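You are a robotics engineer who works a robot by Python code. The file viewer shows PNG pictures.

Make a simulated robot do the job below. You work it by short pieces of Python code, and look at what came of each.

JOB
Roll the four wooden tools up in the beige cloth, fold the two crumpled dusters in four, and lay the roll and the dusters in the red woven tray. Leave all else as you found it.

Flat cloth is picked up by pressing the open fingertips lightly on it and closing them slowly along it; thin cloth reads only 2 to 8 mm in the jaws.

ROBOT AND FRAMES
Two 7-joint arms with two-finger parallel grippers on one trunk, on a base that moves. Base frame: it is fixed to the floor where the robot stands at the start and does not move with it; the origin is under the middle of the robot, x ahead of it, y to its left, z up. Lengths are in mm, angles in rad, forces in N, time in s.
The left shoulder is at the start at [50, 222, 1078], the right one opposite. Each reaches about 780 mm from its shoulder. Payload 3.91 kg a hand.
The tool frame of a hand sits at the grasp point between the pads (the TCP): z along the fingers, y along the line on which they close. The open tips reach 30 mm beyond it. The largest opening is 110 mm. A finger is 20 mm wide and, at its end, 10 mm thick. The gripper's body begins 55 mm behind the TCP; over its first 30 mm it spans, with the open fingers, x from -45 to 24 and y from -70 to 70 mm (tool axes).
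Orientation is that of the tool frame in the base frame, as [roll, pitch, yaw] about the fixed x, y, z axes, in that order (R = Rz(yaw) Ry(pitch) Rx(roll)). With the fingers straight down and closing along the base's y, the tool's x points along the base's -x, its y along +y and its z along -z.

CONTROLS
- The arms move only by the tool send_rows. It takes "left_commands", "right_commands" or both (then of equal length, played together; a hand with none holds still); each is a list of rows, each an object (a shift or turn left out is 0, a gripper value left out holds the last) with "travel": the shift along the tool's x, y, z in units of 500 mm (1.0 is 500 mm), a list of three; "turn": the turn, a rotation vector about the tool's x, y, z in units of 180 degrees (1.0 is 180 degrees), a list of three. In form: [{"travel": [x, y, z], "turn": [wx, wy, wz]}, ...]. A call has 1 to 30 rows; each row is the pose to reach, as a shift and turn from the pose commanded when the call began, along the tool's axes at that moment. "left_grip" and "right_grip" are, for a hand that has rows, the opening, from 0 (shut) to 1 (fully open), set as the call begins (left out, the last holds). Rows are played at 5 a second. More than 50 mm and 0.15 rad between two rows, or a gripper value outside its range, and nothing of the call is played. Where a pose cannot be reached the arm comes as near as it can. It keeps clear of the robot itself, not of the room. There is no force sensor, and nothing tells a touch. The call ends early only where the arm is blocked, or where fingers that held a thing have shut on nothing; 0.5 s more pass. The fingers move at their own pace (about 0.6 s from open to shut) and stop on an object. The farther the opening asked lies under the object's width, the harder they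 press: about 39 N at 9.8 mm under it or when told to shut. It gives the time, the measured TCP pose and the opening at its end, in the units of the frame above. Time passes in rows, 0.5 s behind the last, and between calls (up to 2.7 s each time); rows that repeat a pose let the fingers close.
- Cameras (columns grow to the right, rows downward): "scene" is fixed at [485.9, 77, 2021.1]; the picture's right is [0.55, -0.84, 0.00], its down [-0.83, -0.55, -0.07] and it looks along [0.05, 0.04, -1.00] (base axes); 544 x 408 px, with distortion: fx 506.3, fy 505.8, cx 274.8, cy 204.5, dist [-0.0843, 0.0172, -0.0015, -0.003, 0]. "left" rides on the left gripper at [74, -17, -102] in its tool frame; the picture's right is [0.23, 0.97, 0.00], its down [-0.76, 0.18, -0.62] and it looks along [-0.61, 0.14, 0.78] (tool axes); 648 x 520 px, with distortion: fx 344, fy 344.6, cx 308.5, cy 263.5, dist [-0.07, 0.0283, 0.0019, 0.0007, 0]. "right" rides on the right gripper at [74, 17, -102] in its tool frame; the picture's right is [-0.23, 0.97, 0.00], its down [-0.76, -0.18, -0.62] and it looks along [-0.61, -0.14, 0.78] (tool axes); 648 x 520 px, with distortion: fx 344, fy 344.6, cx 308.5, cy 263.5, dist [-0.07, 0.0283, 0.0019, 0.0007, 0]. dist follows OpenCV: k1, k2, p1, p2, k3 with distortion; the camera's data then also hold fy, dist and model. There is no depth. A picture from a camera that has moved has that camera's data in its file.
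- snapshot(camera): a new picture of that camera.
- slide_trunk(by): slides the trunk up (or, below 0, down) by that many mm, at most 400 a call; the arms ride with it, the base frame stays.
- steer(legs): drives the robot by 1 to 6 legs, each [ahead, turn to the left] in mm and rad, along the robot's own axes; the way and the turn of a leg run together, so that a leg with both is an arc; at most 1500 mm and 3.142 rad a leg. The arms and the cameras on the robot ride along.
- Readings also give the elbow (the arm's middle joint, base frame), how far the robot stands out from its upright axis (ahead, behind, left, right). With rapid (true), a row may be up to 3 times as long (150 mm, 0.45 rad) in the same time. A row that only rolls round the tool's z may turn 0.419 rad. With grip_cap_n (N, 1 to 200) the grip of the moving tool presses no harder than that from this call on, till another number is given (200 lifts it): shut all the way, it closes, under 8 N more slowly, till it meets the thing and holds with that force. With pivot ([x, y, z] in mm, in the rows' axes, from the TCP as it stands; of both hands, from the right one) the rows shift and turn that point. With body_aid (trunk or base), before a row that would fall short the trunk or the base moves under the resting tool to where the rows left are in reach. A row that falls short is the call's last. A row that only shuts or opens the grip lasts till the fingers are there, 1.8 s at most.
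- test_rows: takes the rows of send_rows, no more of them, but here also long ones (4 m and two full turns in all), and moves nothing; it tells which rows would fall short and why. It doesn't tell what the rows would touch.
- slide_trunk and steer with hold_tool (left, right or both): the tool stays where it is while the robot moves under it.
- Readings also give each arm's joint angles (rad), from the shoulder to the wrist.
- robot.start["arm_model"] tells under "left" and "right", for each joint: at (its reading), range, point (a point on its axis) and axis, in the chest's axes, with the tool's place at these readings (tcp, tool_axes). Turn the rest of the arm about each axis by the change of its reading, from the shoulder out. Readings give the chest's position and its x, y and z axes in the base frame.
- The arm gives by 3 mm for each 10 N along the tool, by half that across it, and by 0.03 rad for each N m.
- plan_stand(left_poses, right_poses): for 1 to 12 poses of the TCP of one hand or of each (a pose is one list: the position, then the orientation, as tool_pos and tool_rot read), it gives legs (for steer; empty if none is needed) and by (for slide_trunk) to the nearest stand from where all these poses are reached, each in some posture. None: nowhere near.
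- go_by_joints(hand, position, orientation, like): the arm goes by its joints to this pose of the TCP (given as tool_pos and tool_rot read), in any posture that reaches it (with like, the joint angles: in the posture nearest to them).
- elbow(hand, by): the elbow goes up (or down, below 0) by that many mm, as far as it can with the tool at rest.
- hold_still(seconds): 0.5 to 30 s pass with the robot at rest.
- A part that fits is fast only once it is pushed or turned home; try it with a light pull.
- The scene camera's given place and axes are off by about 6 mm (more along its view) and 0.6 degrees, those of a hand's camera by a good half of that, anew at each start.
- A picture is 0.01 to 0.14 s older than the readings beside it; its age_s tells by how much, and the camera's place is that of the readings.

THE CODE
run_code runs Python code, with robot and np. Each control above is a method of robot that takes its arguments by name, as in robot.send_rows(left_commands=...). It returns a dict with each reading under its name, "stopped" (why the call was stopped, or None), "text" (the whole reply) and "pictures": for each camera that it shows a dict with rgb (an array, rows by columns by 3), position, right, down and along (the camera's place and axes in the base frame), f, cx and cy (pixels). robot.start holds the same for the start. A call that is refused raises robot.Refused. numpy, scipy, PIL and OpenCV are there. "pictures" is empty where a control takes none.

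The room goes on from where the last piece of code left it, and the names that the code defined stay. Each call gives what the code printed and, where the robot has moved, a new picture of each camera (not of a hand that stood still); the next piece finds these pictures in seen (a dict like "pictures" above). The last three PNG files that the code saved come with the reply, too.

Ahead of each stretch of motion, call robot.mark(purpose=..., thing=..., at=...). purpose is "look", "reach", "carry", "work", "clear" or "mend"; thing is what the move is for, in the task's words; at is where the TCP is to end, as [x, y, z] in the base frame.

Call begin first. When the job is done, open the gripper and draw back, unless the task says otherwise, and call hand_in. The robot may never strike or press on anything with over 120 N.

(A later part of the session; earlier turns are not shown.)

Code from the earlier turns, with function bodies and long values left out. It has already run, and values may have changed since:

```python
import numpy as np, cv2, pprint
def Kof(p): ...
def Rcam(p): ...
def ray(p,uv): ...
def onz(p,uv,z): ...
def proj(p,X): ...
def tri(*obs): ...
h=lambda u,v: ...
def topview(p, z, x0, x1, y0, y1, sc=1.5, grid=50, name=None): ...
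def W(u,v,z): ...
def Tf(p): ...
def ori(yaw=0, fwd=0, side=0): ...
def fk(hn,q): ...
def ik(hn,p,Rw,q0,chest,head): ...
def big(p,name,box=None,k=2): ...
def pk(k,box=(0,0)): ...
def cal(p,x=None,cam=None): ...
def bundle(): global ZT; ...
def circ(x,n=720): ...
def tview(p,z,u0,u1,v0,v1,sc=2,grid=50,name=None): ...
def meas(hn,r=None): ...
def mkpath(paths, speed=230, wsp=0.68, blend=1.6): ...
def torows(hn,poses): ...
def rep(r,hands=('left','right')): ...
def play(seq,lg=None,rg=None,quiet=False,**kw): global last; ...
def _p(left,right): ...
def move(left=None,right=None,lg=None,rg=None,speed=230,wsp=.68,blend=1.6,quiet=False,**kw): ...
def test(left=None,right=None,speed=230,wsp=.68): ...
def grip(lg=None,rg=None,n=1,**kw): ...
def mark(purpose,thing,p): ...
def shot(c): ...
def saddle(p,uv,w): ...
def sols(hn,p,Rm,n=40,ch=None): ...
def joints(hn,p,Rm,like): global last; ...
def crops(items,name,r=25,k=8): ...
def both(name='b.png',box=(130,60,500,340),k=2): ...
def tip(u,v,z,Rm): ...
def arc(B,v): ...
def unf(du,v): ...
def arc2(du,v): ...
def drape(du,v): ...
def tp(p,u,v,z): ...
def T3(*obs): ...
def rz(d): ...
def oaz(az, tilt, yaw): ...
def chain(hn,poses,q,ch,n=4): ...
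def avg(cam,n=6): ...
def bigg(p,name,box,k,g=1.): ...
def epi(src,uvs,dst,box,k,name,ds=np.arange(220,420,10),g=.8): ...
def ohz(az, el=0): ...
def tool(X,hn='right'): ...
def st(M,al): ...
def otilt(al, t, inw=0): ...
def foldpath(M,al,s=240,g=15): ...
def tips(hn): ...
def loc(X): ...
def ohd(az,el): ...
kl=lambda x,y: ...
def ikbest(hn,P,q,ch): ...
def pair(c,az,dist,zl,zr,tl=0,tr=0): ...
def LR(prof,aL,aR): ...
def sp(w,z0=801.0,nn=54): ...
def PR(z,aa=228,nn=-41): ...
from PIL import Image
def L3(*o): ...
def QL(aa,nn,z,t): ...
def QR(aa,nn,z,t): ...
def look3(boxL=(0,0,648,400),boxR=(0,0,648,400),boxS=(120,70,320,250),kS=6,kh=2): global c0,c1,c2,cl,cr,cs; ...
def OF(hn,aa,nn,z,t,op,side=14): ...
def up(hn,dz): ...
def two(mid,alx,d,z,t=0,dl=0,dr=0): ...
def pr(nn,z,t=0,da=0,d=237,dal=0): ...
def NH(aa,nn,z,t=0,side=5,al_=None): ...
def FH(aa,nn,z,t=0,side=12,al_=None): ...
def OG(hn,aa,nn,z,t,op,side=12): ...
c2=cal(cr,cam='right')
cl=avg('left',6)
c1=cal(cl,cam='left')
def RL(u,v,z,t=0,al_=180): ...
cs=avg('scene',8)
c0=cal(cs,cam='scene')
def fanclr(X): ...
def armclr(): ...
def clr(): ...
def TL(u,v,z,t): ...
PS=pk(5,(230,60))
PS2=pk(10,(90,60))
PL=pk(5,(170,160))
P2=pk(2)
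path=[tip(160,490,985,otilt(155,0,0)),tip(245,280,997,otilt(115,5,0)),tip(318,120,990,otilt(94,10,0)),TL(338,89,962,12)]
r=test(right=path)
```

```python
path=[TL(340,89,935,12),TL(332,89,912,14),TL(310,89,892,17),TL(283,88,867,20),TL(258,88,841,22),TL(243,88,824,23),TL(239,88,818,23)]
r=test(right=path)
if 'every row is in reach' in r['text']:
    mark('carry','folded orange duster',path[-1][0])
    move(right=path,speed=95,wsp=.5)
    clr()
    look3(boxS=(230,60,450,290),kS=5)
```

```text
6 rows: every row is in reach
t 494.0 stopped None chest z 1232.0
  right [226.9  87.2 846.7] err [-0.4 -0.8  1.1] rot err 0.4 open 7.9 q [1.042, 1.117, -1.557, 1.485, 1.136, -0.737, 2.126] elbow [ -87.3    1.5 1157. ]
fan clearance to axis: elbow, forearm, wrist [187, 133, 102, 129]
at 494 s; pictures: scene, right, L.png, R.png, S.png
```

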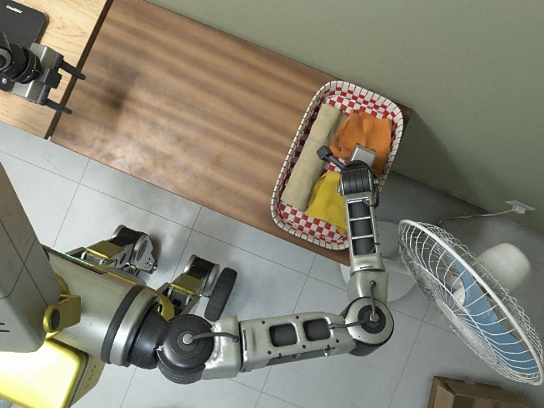

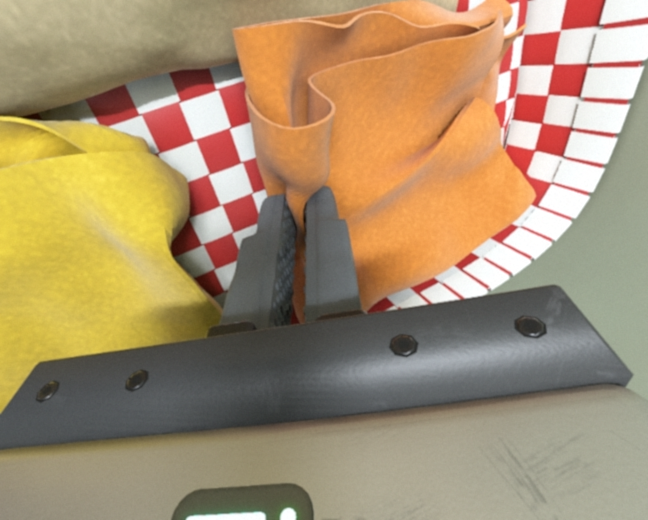

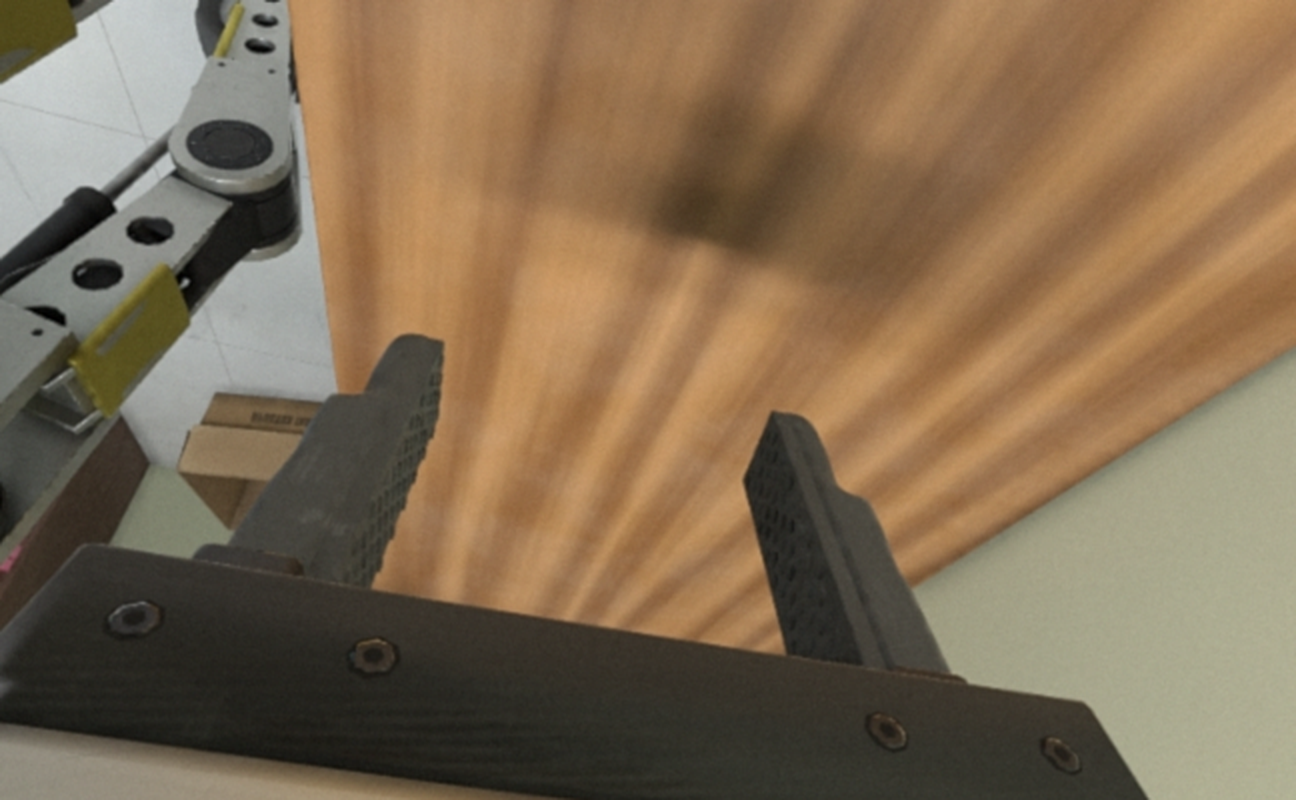

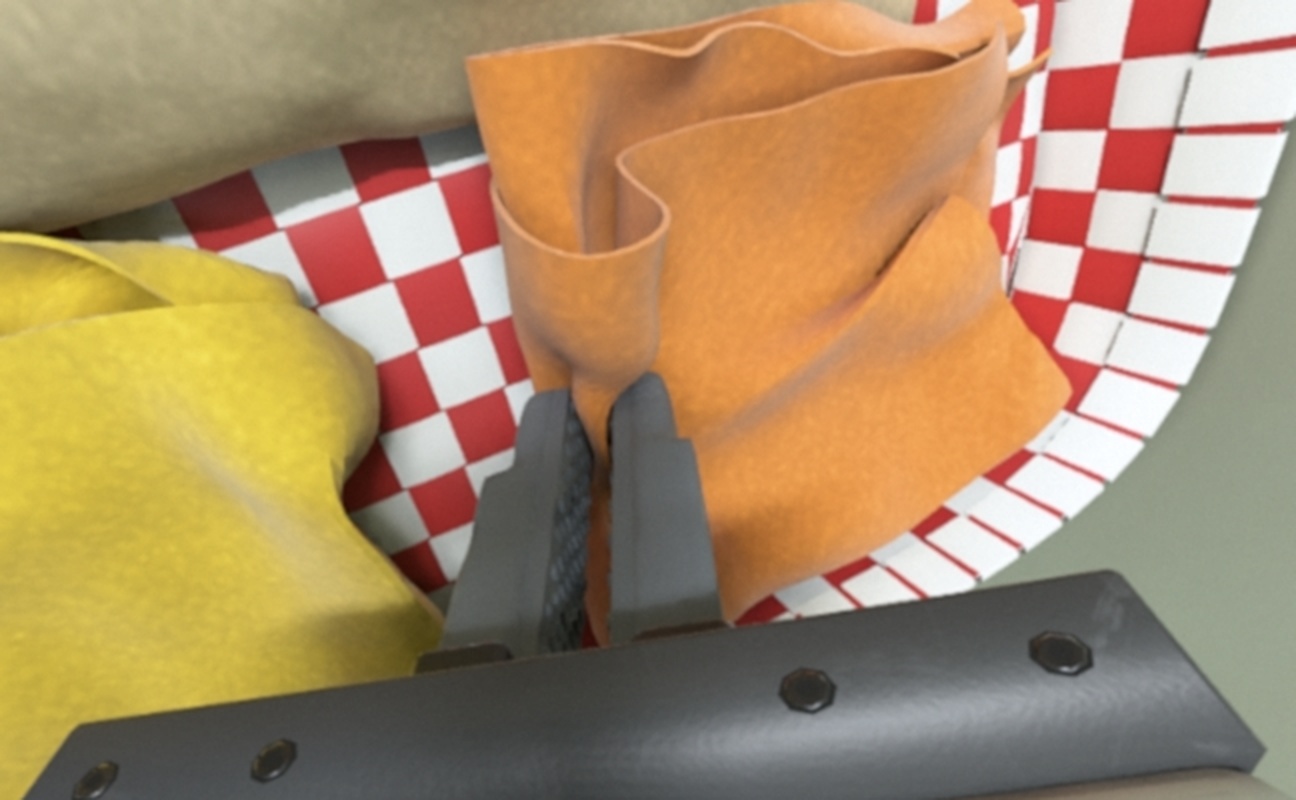

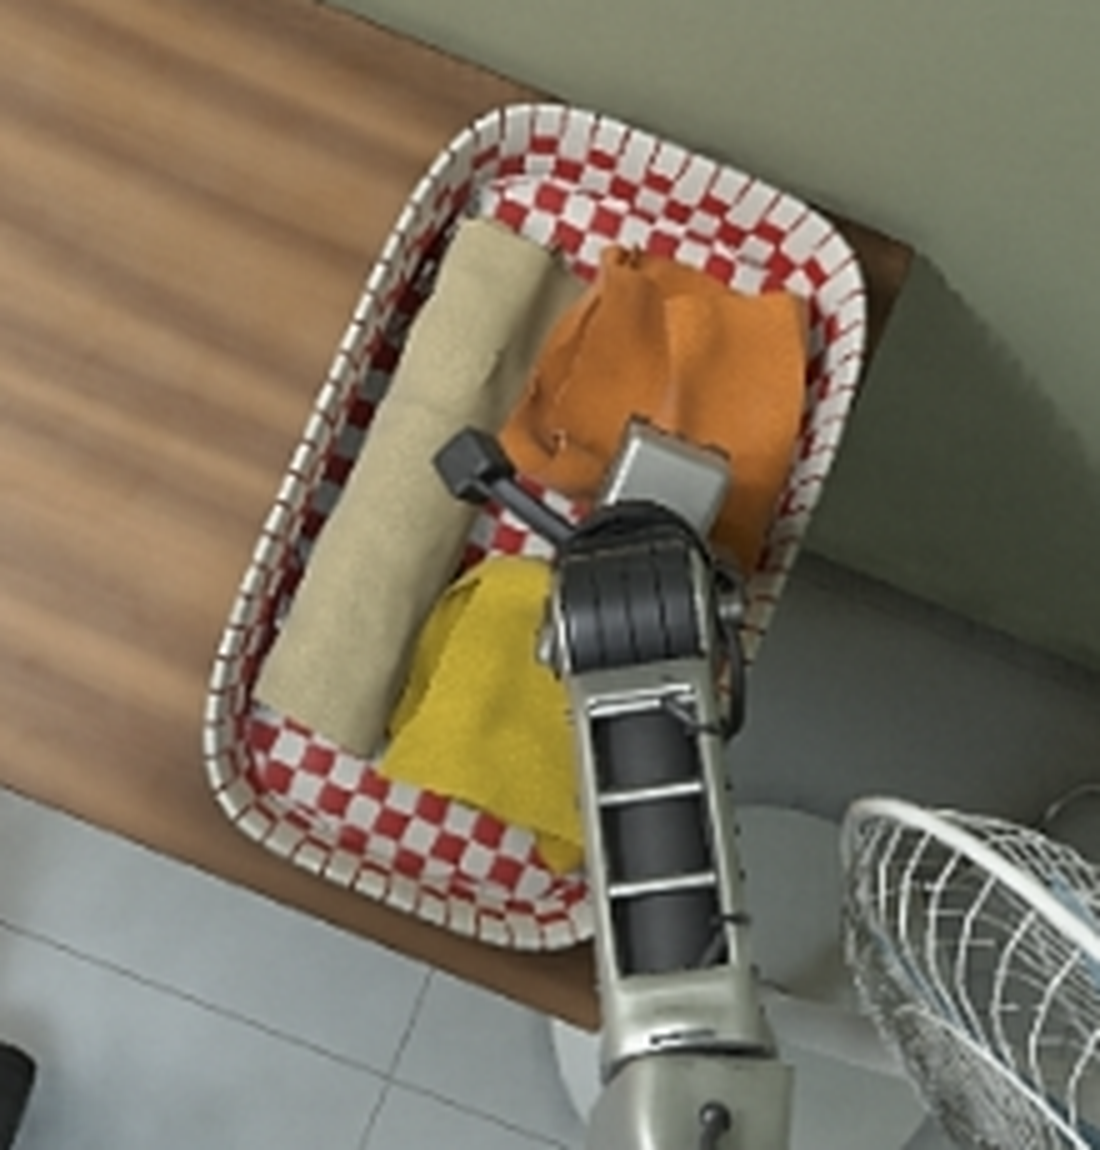

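```python
path=[TL(222,88,832,22),TL(215,92,870,17),TL(215,100,935,8)]
r=test(right=path)
mark('clear','folded orange duster',path[-1][0])
play({'right':[TL(230,88,821,23),TL(226,88,823,23)]},None,32,grip_cap_n=14)
move(right=path,speed=130,wsp=.5)
clr()
look3(boxS=(230,60,450,290),kS=5)
```

```text
5 rows: every row is in reach
t 494.8 stopped None chest z 1231.9
  right [213.4  87.6 850.9] err [-0.9 -0.4  0.3] rot err 0.2 open 31.9 q [1.031, 1.162, -1.555, 1.557, 1.094, -0.742, 2.171] elbow [ -97.6   -4.6 1162. ]
t 496.4 stopped None chest z 1232.0
  right [210.5  99.8 965. ] err [-0.3 -0.2  0.3] rot err 0.3 open 31.9 q [1.271, 1.154, -1.429, 1.592, 1.391, -1.312, 2.018] elbow [ -82.1   -3.5 1194. ]
fan clearance to axis: elbow, forearm, wrist [184, 141, 140, 187]
at 496 s; pictures: scene, right, L.png, R.png, S.png
```

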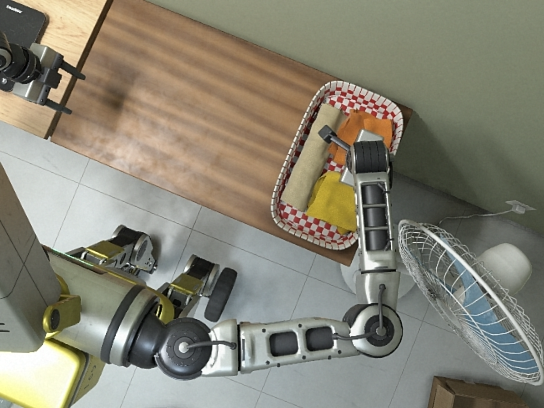

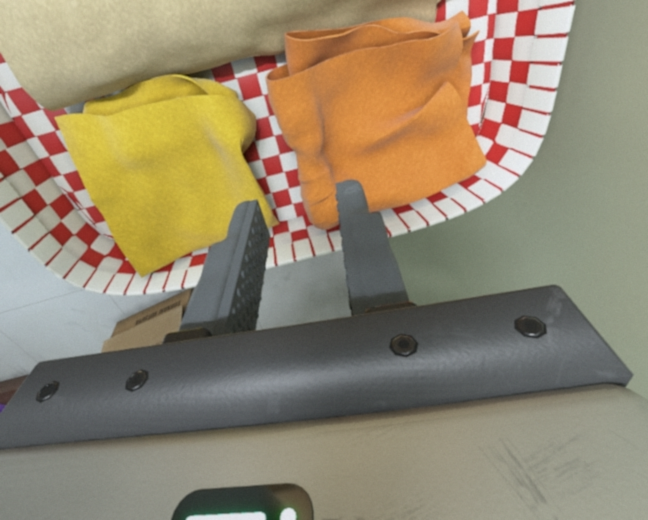

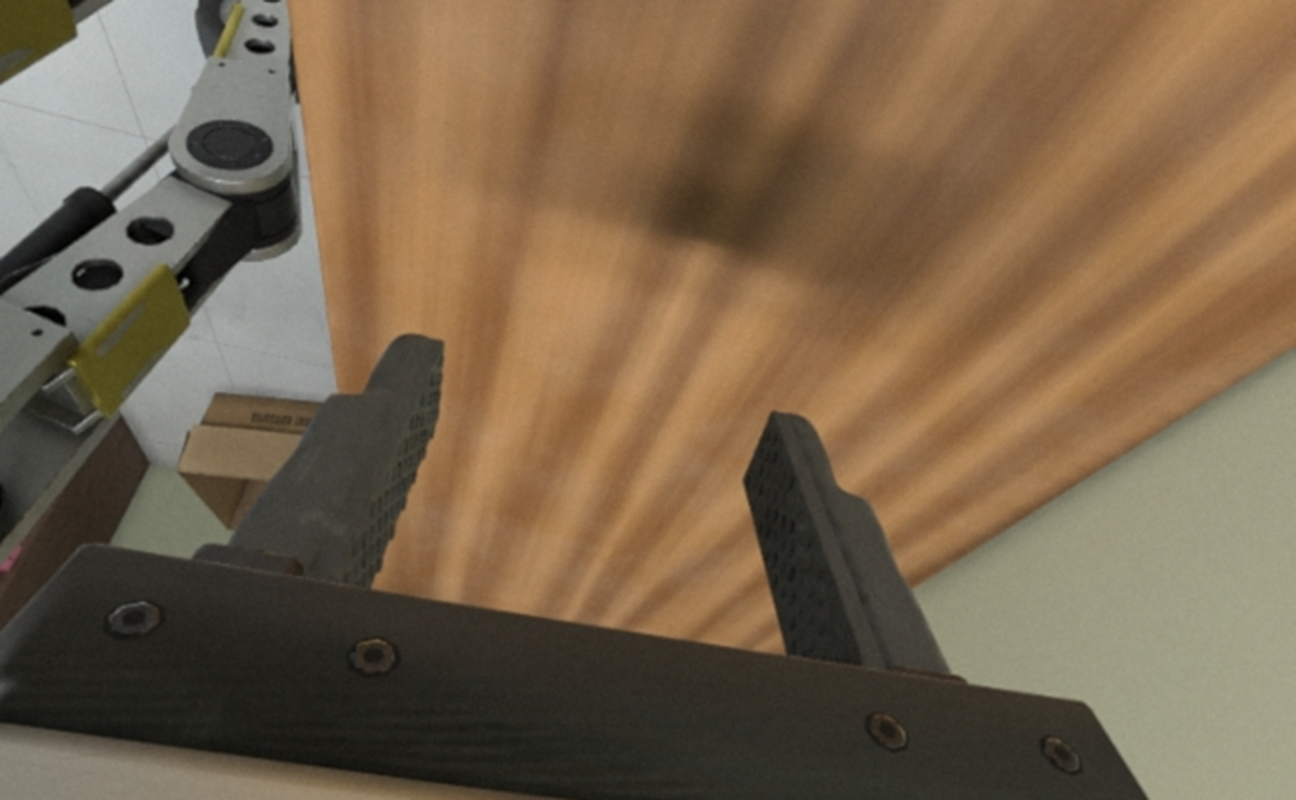

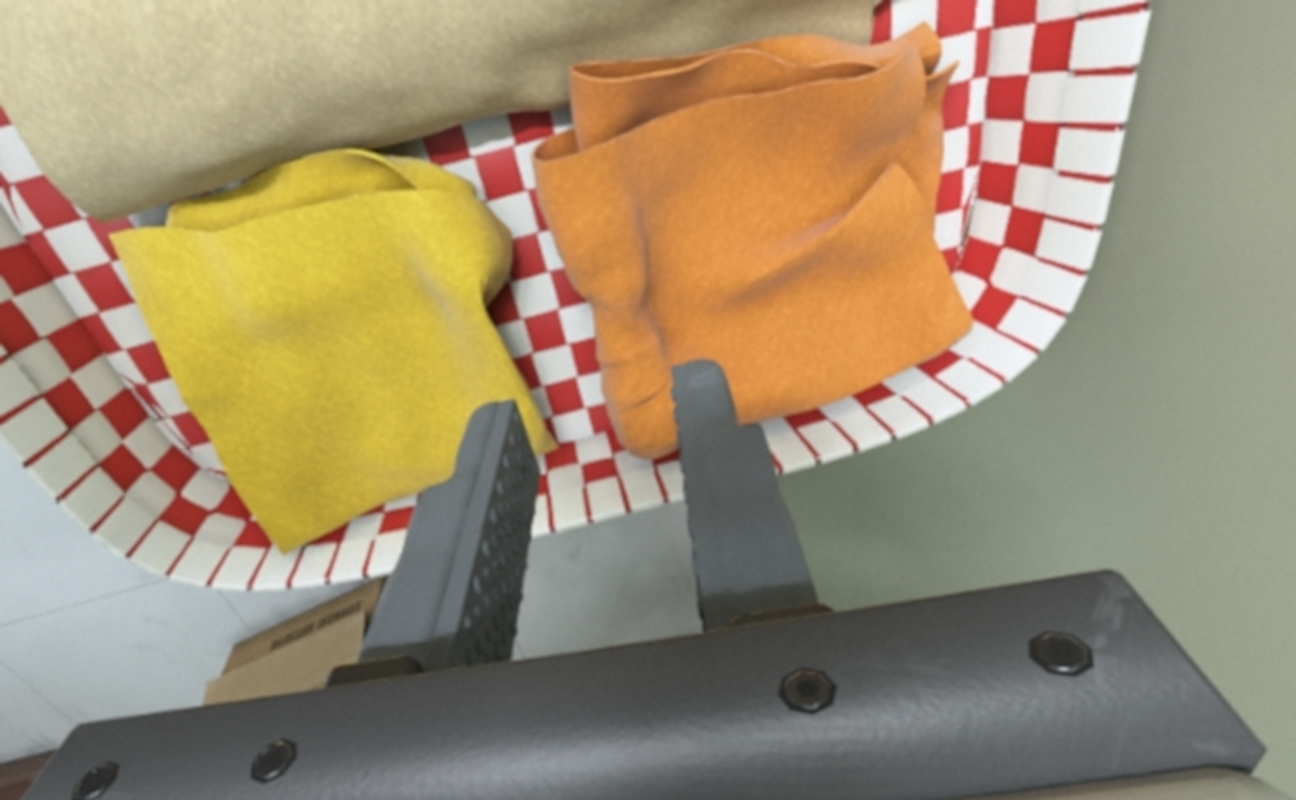

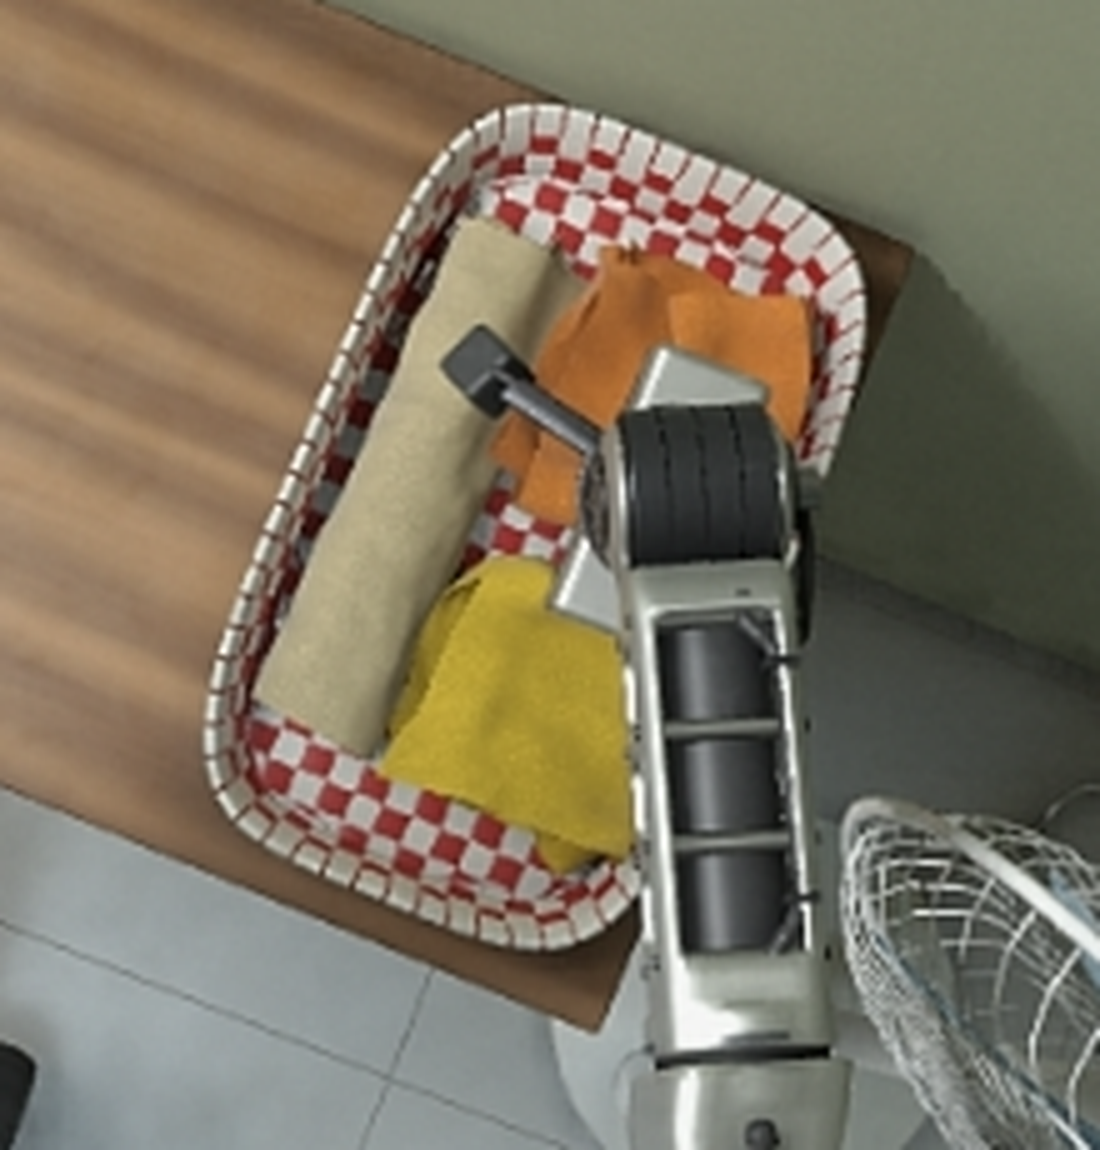

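```python
crA=avg('right',6); c2A=cal(crA,cam='right')
bigg(crA,'Y.png',(30,50,300,300),5,1.3); bigg(crA,'O.png',(250,0,510,250),5,1.3)
csA=avg('scene',8); c0A=cal(csA,cam='scene'); bigg(csA,'S.png',(295,160,385,245),12,0.9)
```

```text
at 496 s; pictures: Y.png, O.png, S.png
```

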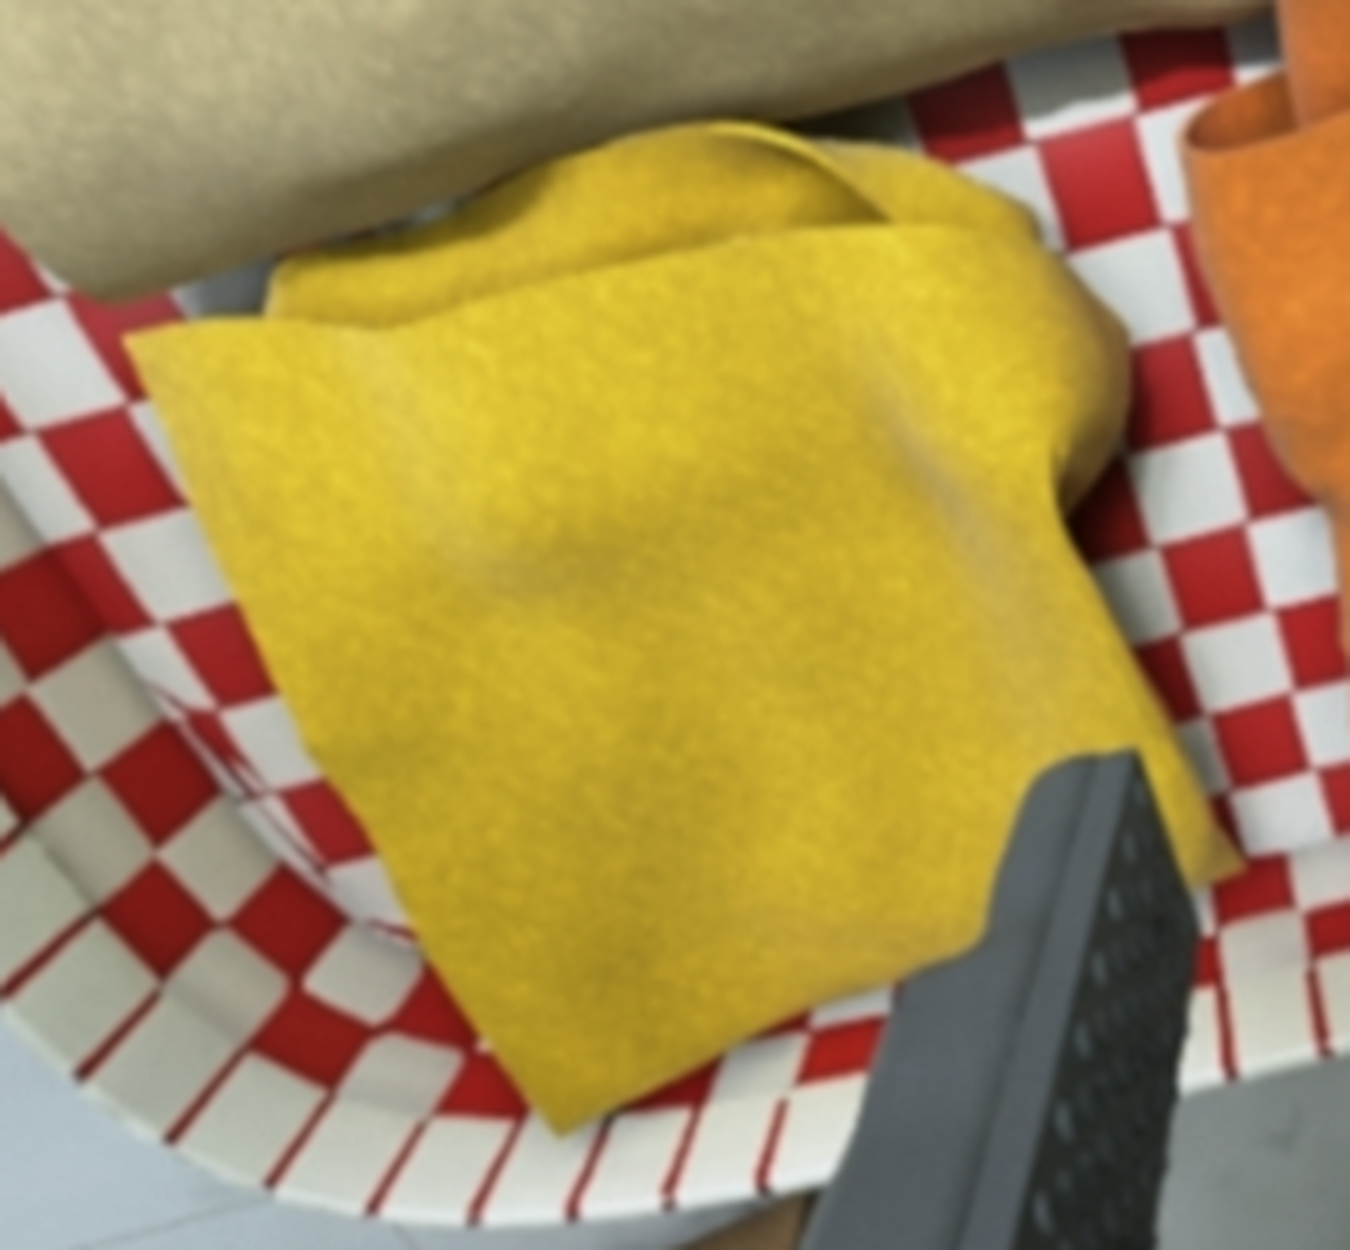

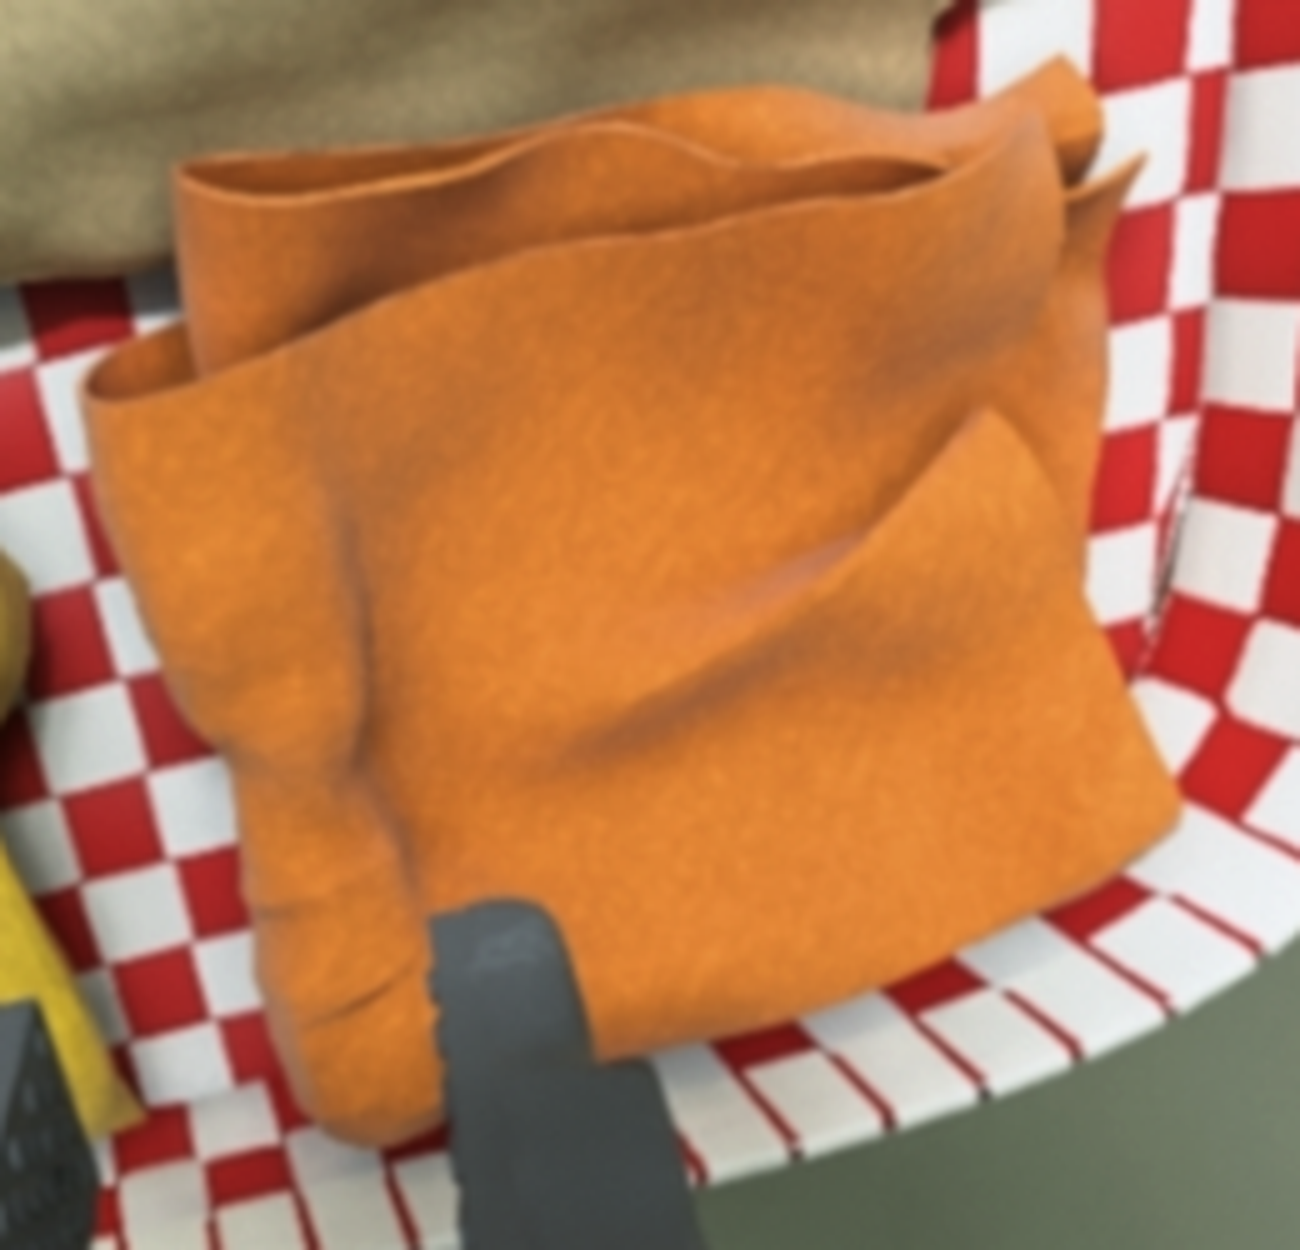

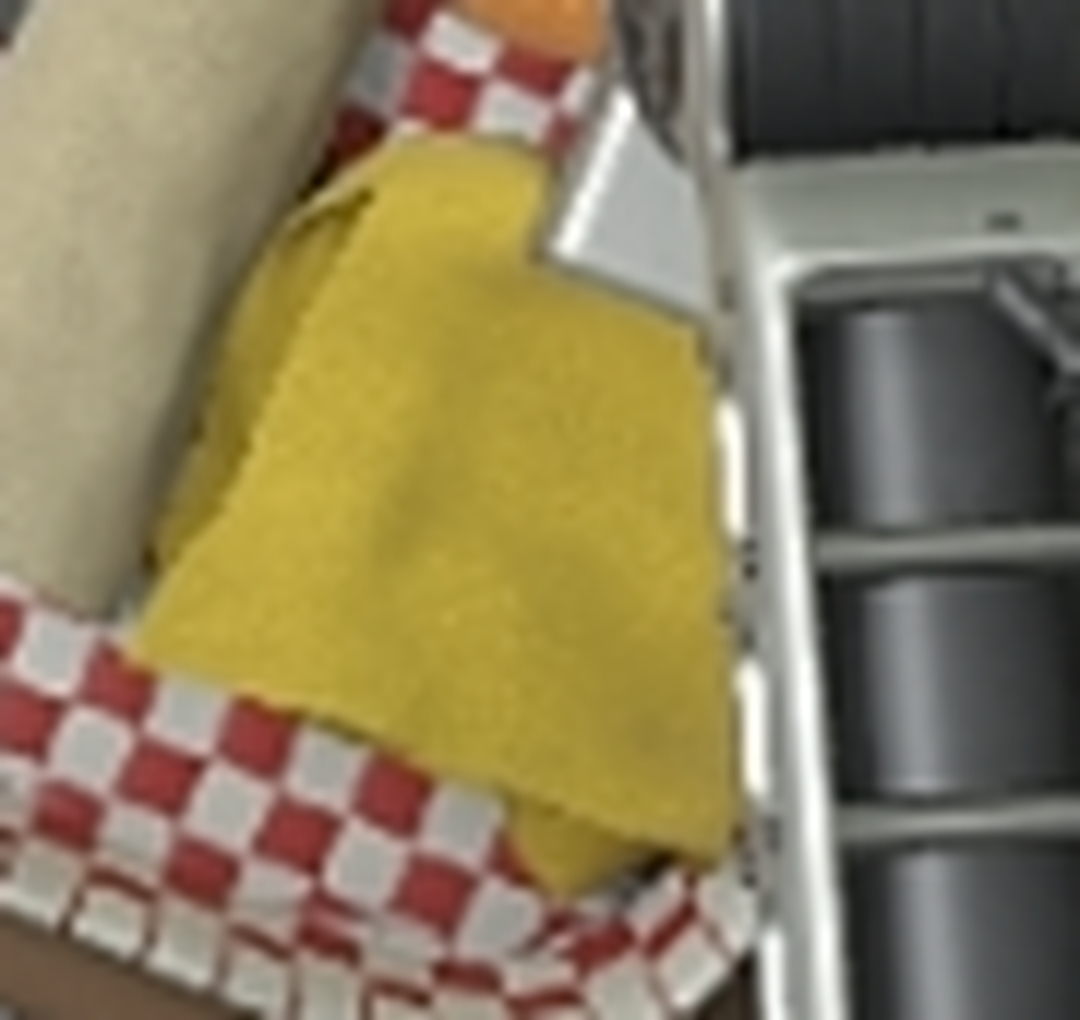

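```python
PY=pk(5,(30,50)); PO=pk(5,(250,0)); PZ=pk(12,(295,160))
print('yellow')
for nm,a,b in (('top open corner',(125,338),(128,655)),('top loop corner',(562,1137),(725,865)),('layer3 corner',(275,272),(150,560)),('curl goes under',(890,222),(372,192)),('curl top',(730,125),(290,222))):
    print(nm,end=' ');T3((c2A,PY(*a)),(c0A,PZ(*b)))
print('centre corner',end=' ');T3((c2A,PY(1245,872)),(c0A,PS(707,640)))
print('triangle tip',Tf(onz(c0A,PZ(565,895),808)),Tf(onz(c0A,PZ(505,795),808)),Tf(onz(c0A,PZ(660,855),812)))
print('orange')
for nm,a,b in (('L3 corner',(1060,55),(603,248)),('L4 corner',(1145,155),(635,243)),('loop corner',(1180,815),(812,298)),('pleat',(990,405),(675,295)),('inner spine',(180,170),(490,452)),('outer spine',(85,385),(513,503))):
    print(nm,end=' ');T3((c2A,PO(*a)),(c0A,PS(*b)))
a=crA['rgb'][70:150,40:250].astype(float); a=(a-a.min())/(a.max()-a.min())
Image.fromarray((255*a**1.6).astype(np.uint8)).resize((210*7,80*7),Image.BICUBIC).save('Y.png')
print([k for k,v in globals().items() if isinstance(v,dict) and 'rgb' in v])
```

```text
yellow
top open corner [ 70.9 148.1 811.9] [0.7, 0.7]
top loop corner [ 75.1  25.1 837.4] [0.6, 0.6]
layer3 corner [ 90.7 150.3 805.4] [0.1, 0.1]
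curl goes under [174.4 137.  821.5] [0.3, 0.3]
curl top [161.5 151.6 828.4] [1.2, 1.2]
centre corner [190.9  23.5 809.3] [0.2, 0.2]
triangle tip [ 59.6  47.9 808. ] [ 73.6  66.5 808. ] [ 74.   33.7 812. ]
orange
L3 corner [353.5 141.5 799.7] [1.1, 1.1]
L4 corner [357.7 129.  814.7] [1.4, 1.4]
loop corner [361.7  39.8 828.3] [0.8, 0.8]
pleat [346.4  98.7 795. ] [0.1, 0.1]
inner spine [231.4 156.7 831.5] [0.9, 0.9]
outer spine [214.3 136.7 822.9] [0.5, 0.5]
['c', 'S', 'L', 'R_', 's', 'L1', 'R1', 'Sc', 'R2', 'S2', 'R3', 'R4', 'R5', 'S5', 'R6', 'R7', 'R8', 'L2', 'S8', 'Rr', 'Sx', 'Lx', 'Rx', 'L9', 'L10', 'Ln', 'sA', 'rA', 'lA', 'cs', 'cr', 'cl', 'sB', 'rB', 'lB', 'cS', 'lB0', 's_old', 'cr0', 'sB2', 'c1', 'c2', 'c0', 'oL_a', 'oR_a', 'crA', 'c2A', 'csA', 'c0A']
at 496 s; pictures: Y.png
```

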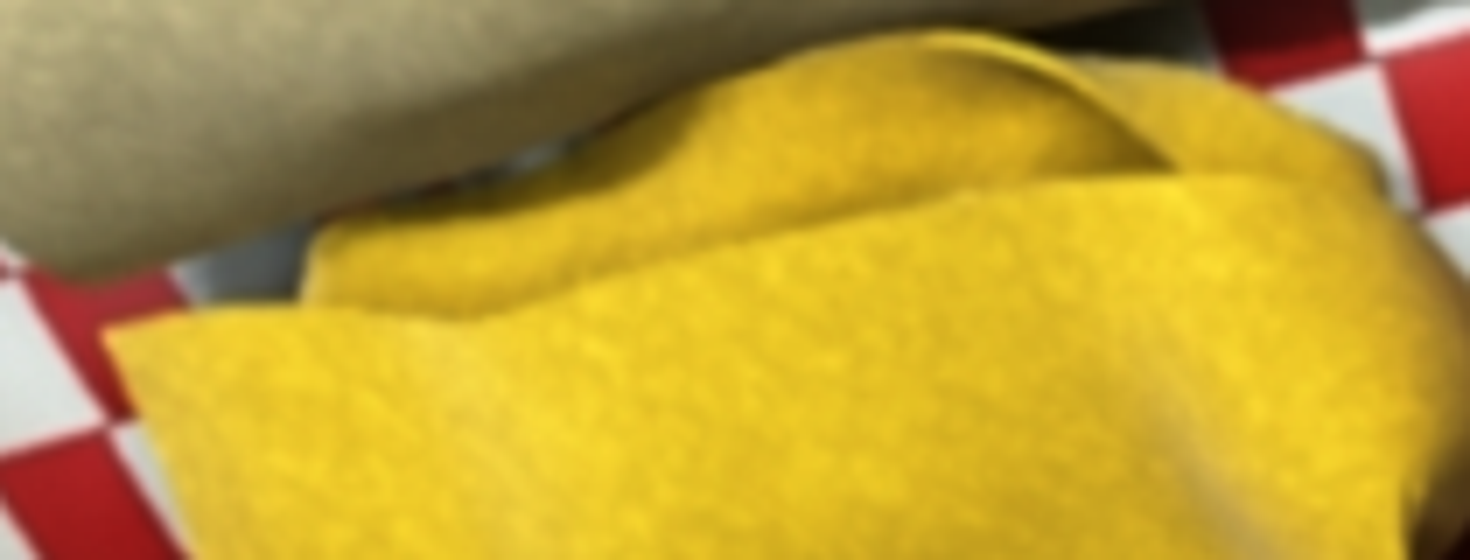

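```python
oV=otilt(176,0,-41)
path=[tip(170,125,930,otilt(125,8,-12)),tip(125,125,900,otilt(158,3,-30)),tip(100,121,872,oV)]
r=test(right=path)
p,Rm=path[-1]
print('cam',Tf(p+Rm@np.array([74,17,-102])),'wrist',Tf(p-190*Rm[:,2]))
print(robot.start['arm_model']['right'])
```

```text
14 rows: every row is in reach
cam [-40.9 147.9 923.1] wrist [ -44.   131.1 1038. ]
{'at': [1.80816, 0.51714, -1.49121, 1.82841, -1.31877, 1.70606, -1.80607], 'range': [[-1.15192, 2.96706], [-0.40143, 2.56563], [-2.56563, 2.56563], [0.03491, 2.51327], [-2.86234, 2.86234], [-2.00713, 2.00713], [-3.00197, 3.00197]], 'point': [[50.0, -157.8, 0.0], [50.0, -222.2, 0.0], [125.4, -266.4, 18.2], [310.6, -352.0, 64.7], [350.5, -268.4, 82.0], [395.5, -79.6, 108.4], [395.5, -79.6, 53.4]], 'axis': [[0.0, -1.0, 0.0], [0.2351, 0.0, -0.972], [0.8449, -0.4944, 0.2043], [-0.2725, -0.0691, 0.9597], [0.2298, 0.9639, 0.1347], [-0.9727, 0.2319, 0.0002], [-0.0003, -0.0002, -1.0]], 'slides': [False, False, False, False, False, False, False], 'tcp': [395.5, -79.6, -81.6], 'tool_axes': [[-1.0, -0.0012, 0.0003], [-0.0012, 1.0, -0.0002], [-0.0003, -0.0002, -1.0]]}
at 496 s; pictures: scene
```

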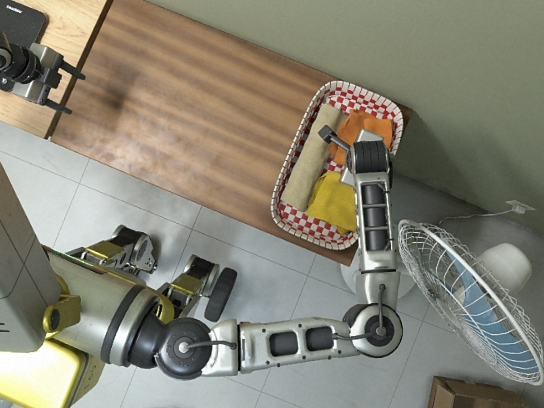

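```python
path[-1]=tip(100,117,873,oV)
mark('look','folded yellow duster',path[-1][0])
move(right=path,speed=200,wsp=.68)
clr()
crB=avg('right',6); c2B=cal(crB,cam='right')
csB=avg('scene',6); c0B=cal(csB,cam='scene')
bigg(crB,'R.png',(0,0,648,300),2); bigg(crB,'Y.png',(180,0,520,190),4,1.2); bigg(csB,'S.png',(230,60,450,290),5)
```

```text
t 499.6 stopped None chest z 1232.2
  right [ 79.6 117.6 895.9] err [-0.7 -0.8  0.3] rot err 0.1 open 31.9 q [0.937, 1.571, -1.78, 2.243, 0.023, -0.716, 1.606] elbow [-202.7  -37.4 1217. ]
fan clearance to axis: elbow, forearm, wrist [273, 250, 228, 218]
at 500 s; pictures: scene, right, R.png, Y.png, S.png
```

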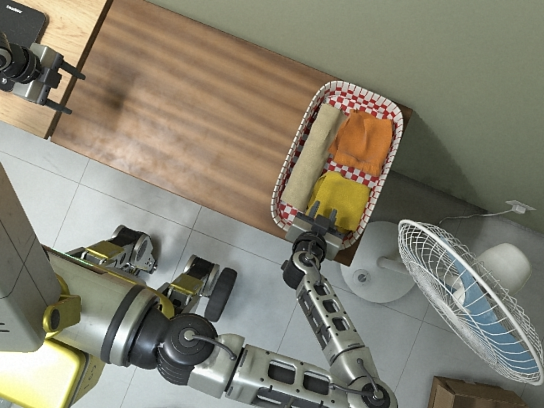

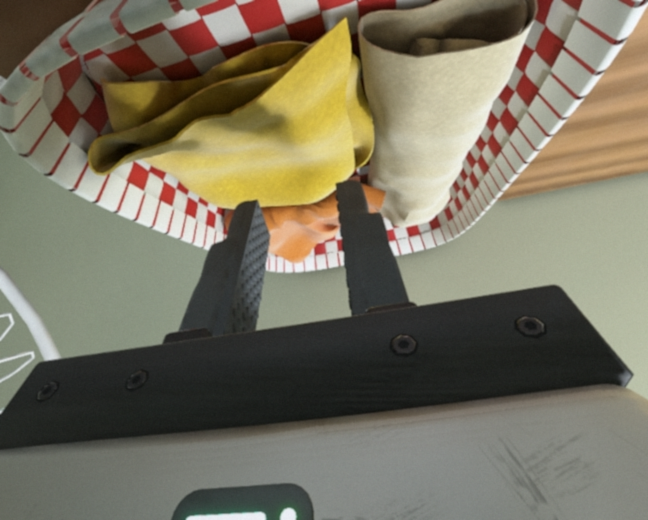

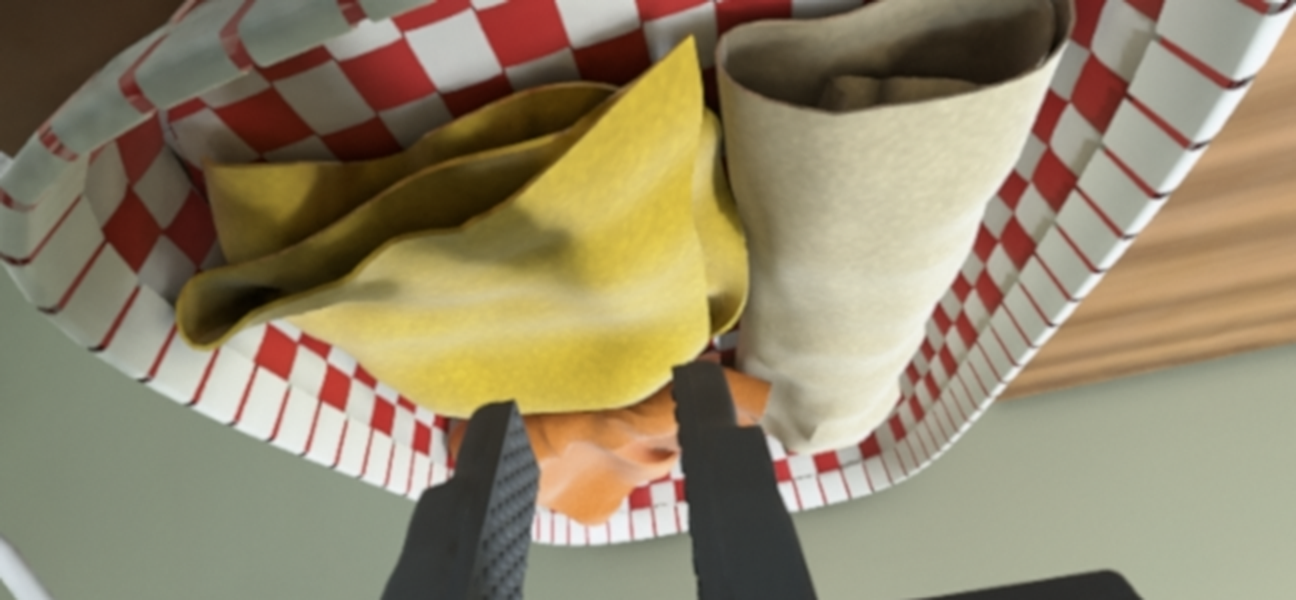

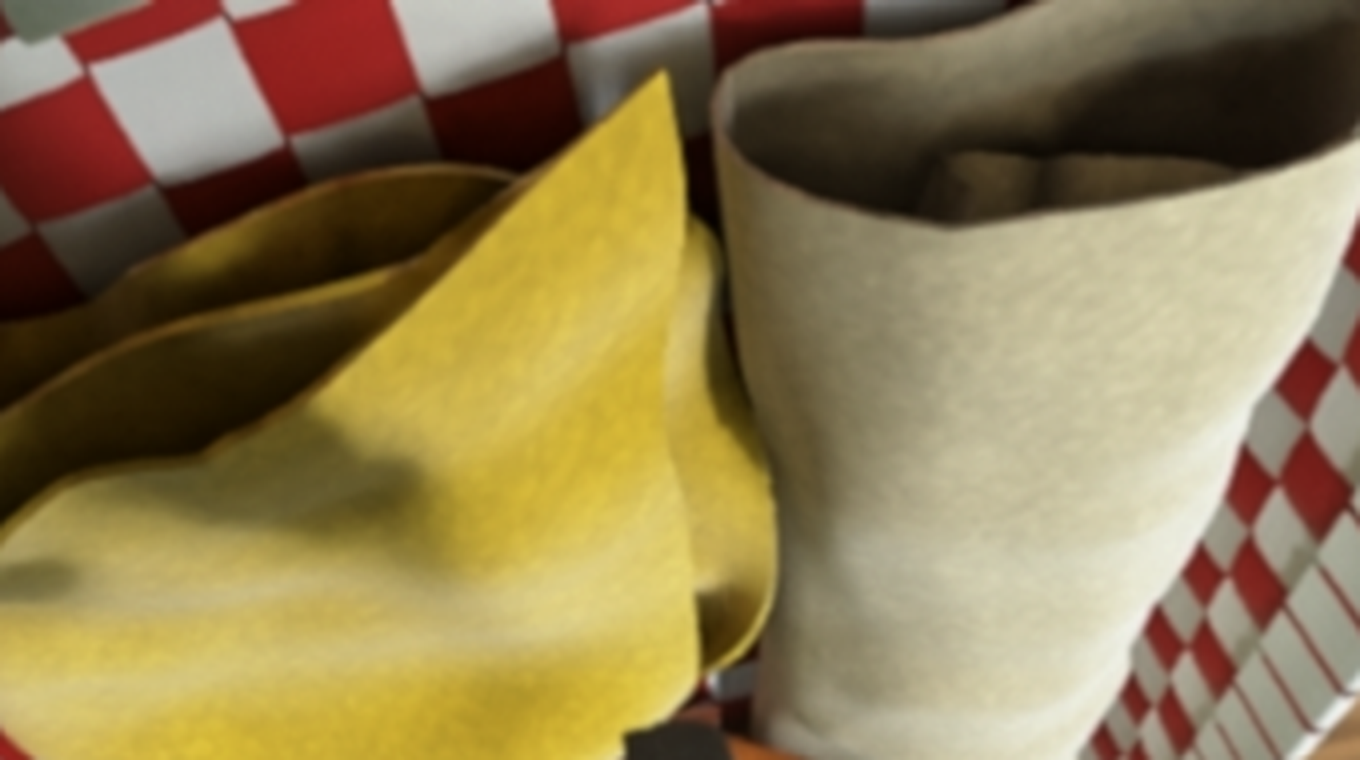

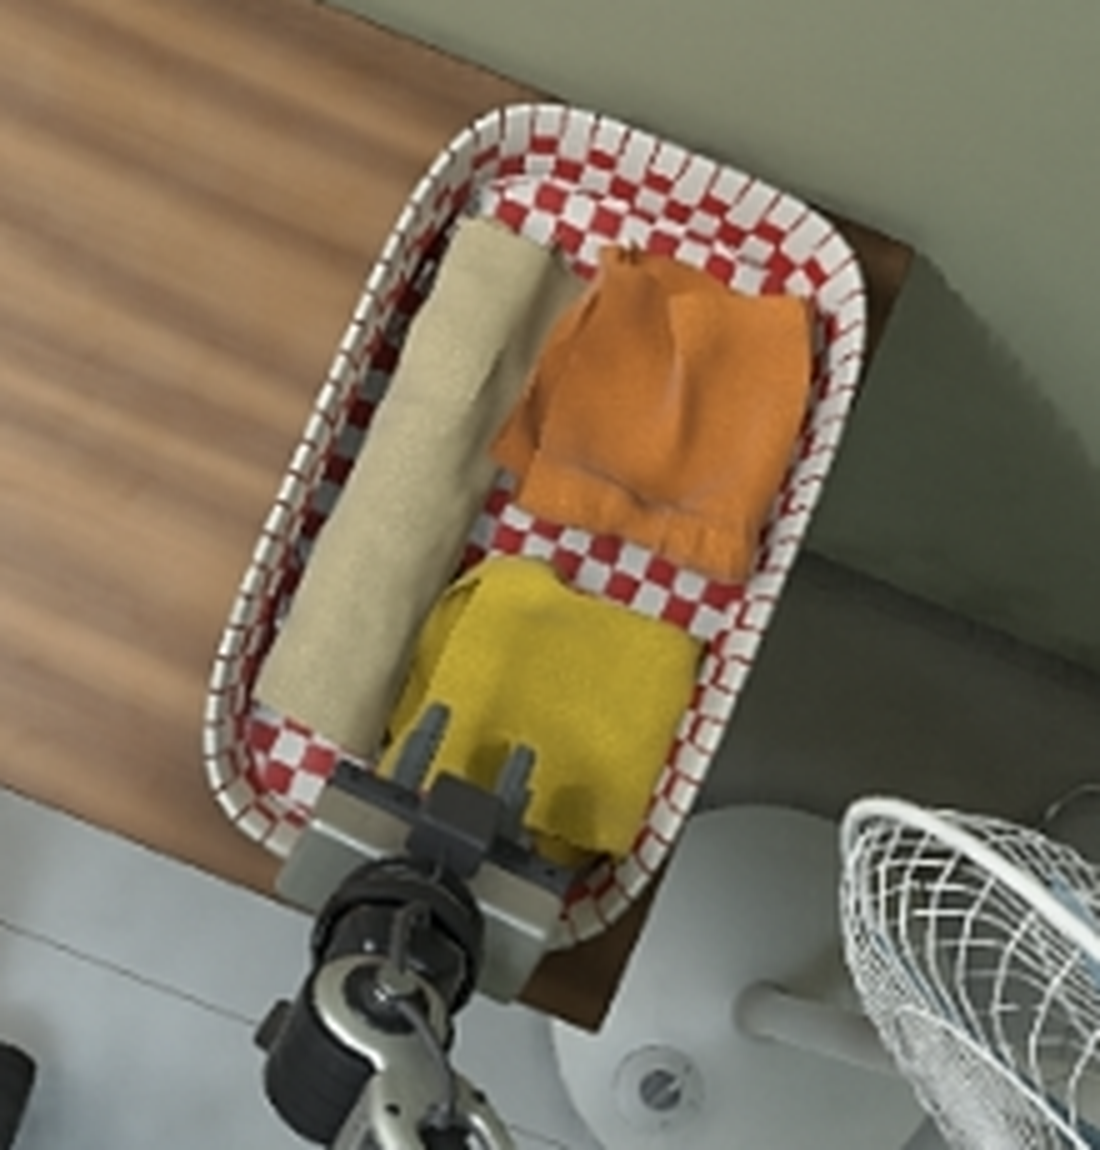

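```python
a=crB['rgb'].astype(float)/255
im=Image.fromarray((255*a**0.6).astype(np.uint8)).crop((70,0,400,200)).rotate(180).resize((330*4,200*4),Image.LANCZOS); im.save('Y.png')
im=Image.fromarray((255*a**0.55).astype(np.uint8)).crop((220,10,390,130)).rotate(180).resize((170*8,120*8),Image.BICUBIC); im.save('Y2.png')
im=Image.fromarray((255*a**0.55).astype(np.uint8)).crop((80,60,230,185)).rotate(180).resize((150*8,125*8),Image.BICUBIC); im.save('Y3.png')
for nm,uv in (('bottom hem a',(210,168)),('b',(400,155)),('c',(520,92)),('d',(612,88)),('L3 corner',(708,110))):
    print(nm,[Tf(onz(c2B,P2(*uv),z)).round() for z in (806,810)])
for nm,uv in (('layer2 hem',(260,265)),('b',(420,175)),('c',(560,135)),('d',(610,100))):
    print(nm,[Tf(onz(c2B,P2(*uv),z)).round() for z in (812,820)])
T3((c2B,P2(694,36)),(c2A,PY(125,338))); T3((c2B,P2(708,110)),(c2A,PY(275,272)))
```

```text
bottom hem a [array([ 69.,  43., 806.]), array([ 65.,  46., 810.])]
b [array([ 83.,  82., 806.]), array([ 79.,  84., 810.])]
c [array([ 77., 114., 806.]), array([ 73., 115., 810.])]
d [array([ 84., 132., 806.]), array([ 80., 133., 810.])]
L3 corner [array([ 98., 151., 806.]), array([ 94., 151., 810.])]
layer2 hem [array([ 95.,  33., 812.]), array([ 86.,  41., 820.])]
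b [array([ 84.,  86., 812.]), array([ 75.,  90., 820.])]
c [array([ 86., 119., 812.]), array([ 77., 121., 820.])]
d [array([ 80., 132., 812.]), array([ 72., 133., 820.])]
[ 71.2 149.8 812.6] [0.9, 0.9]
[ 93.1 151.  810.5] [0.2, 0.2]
at 500 s; pictures: Y.png, Y2.png, Y3.png
```

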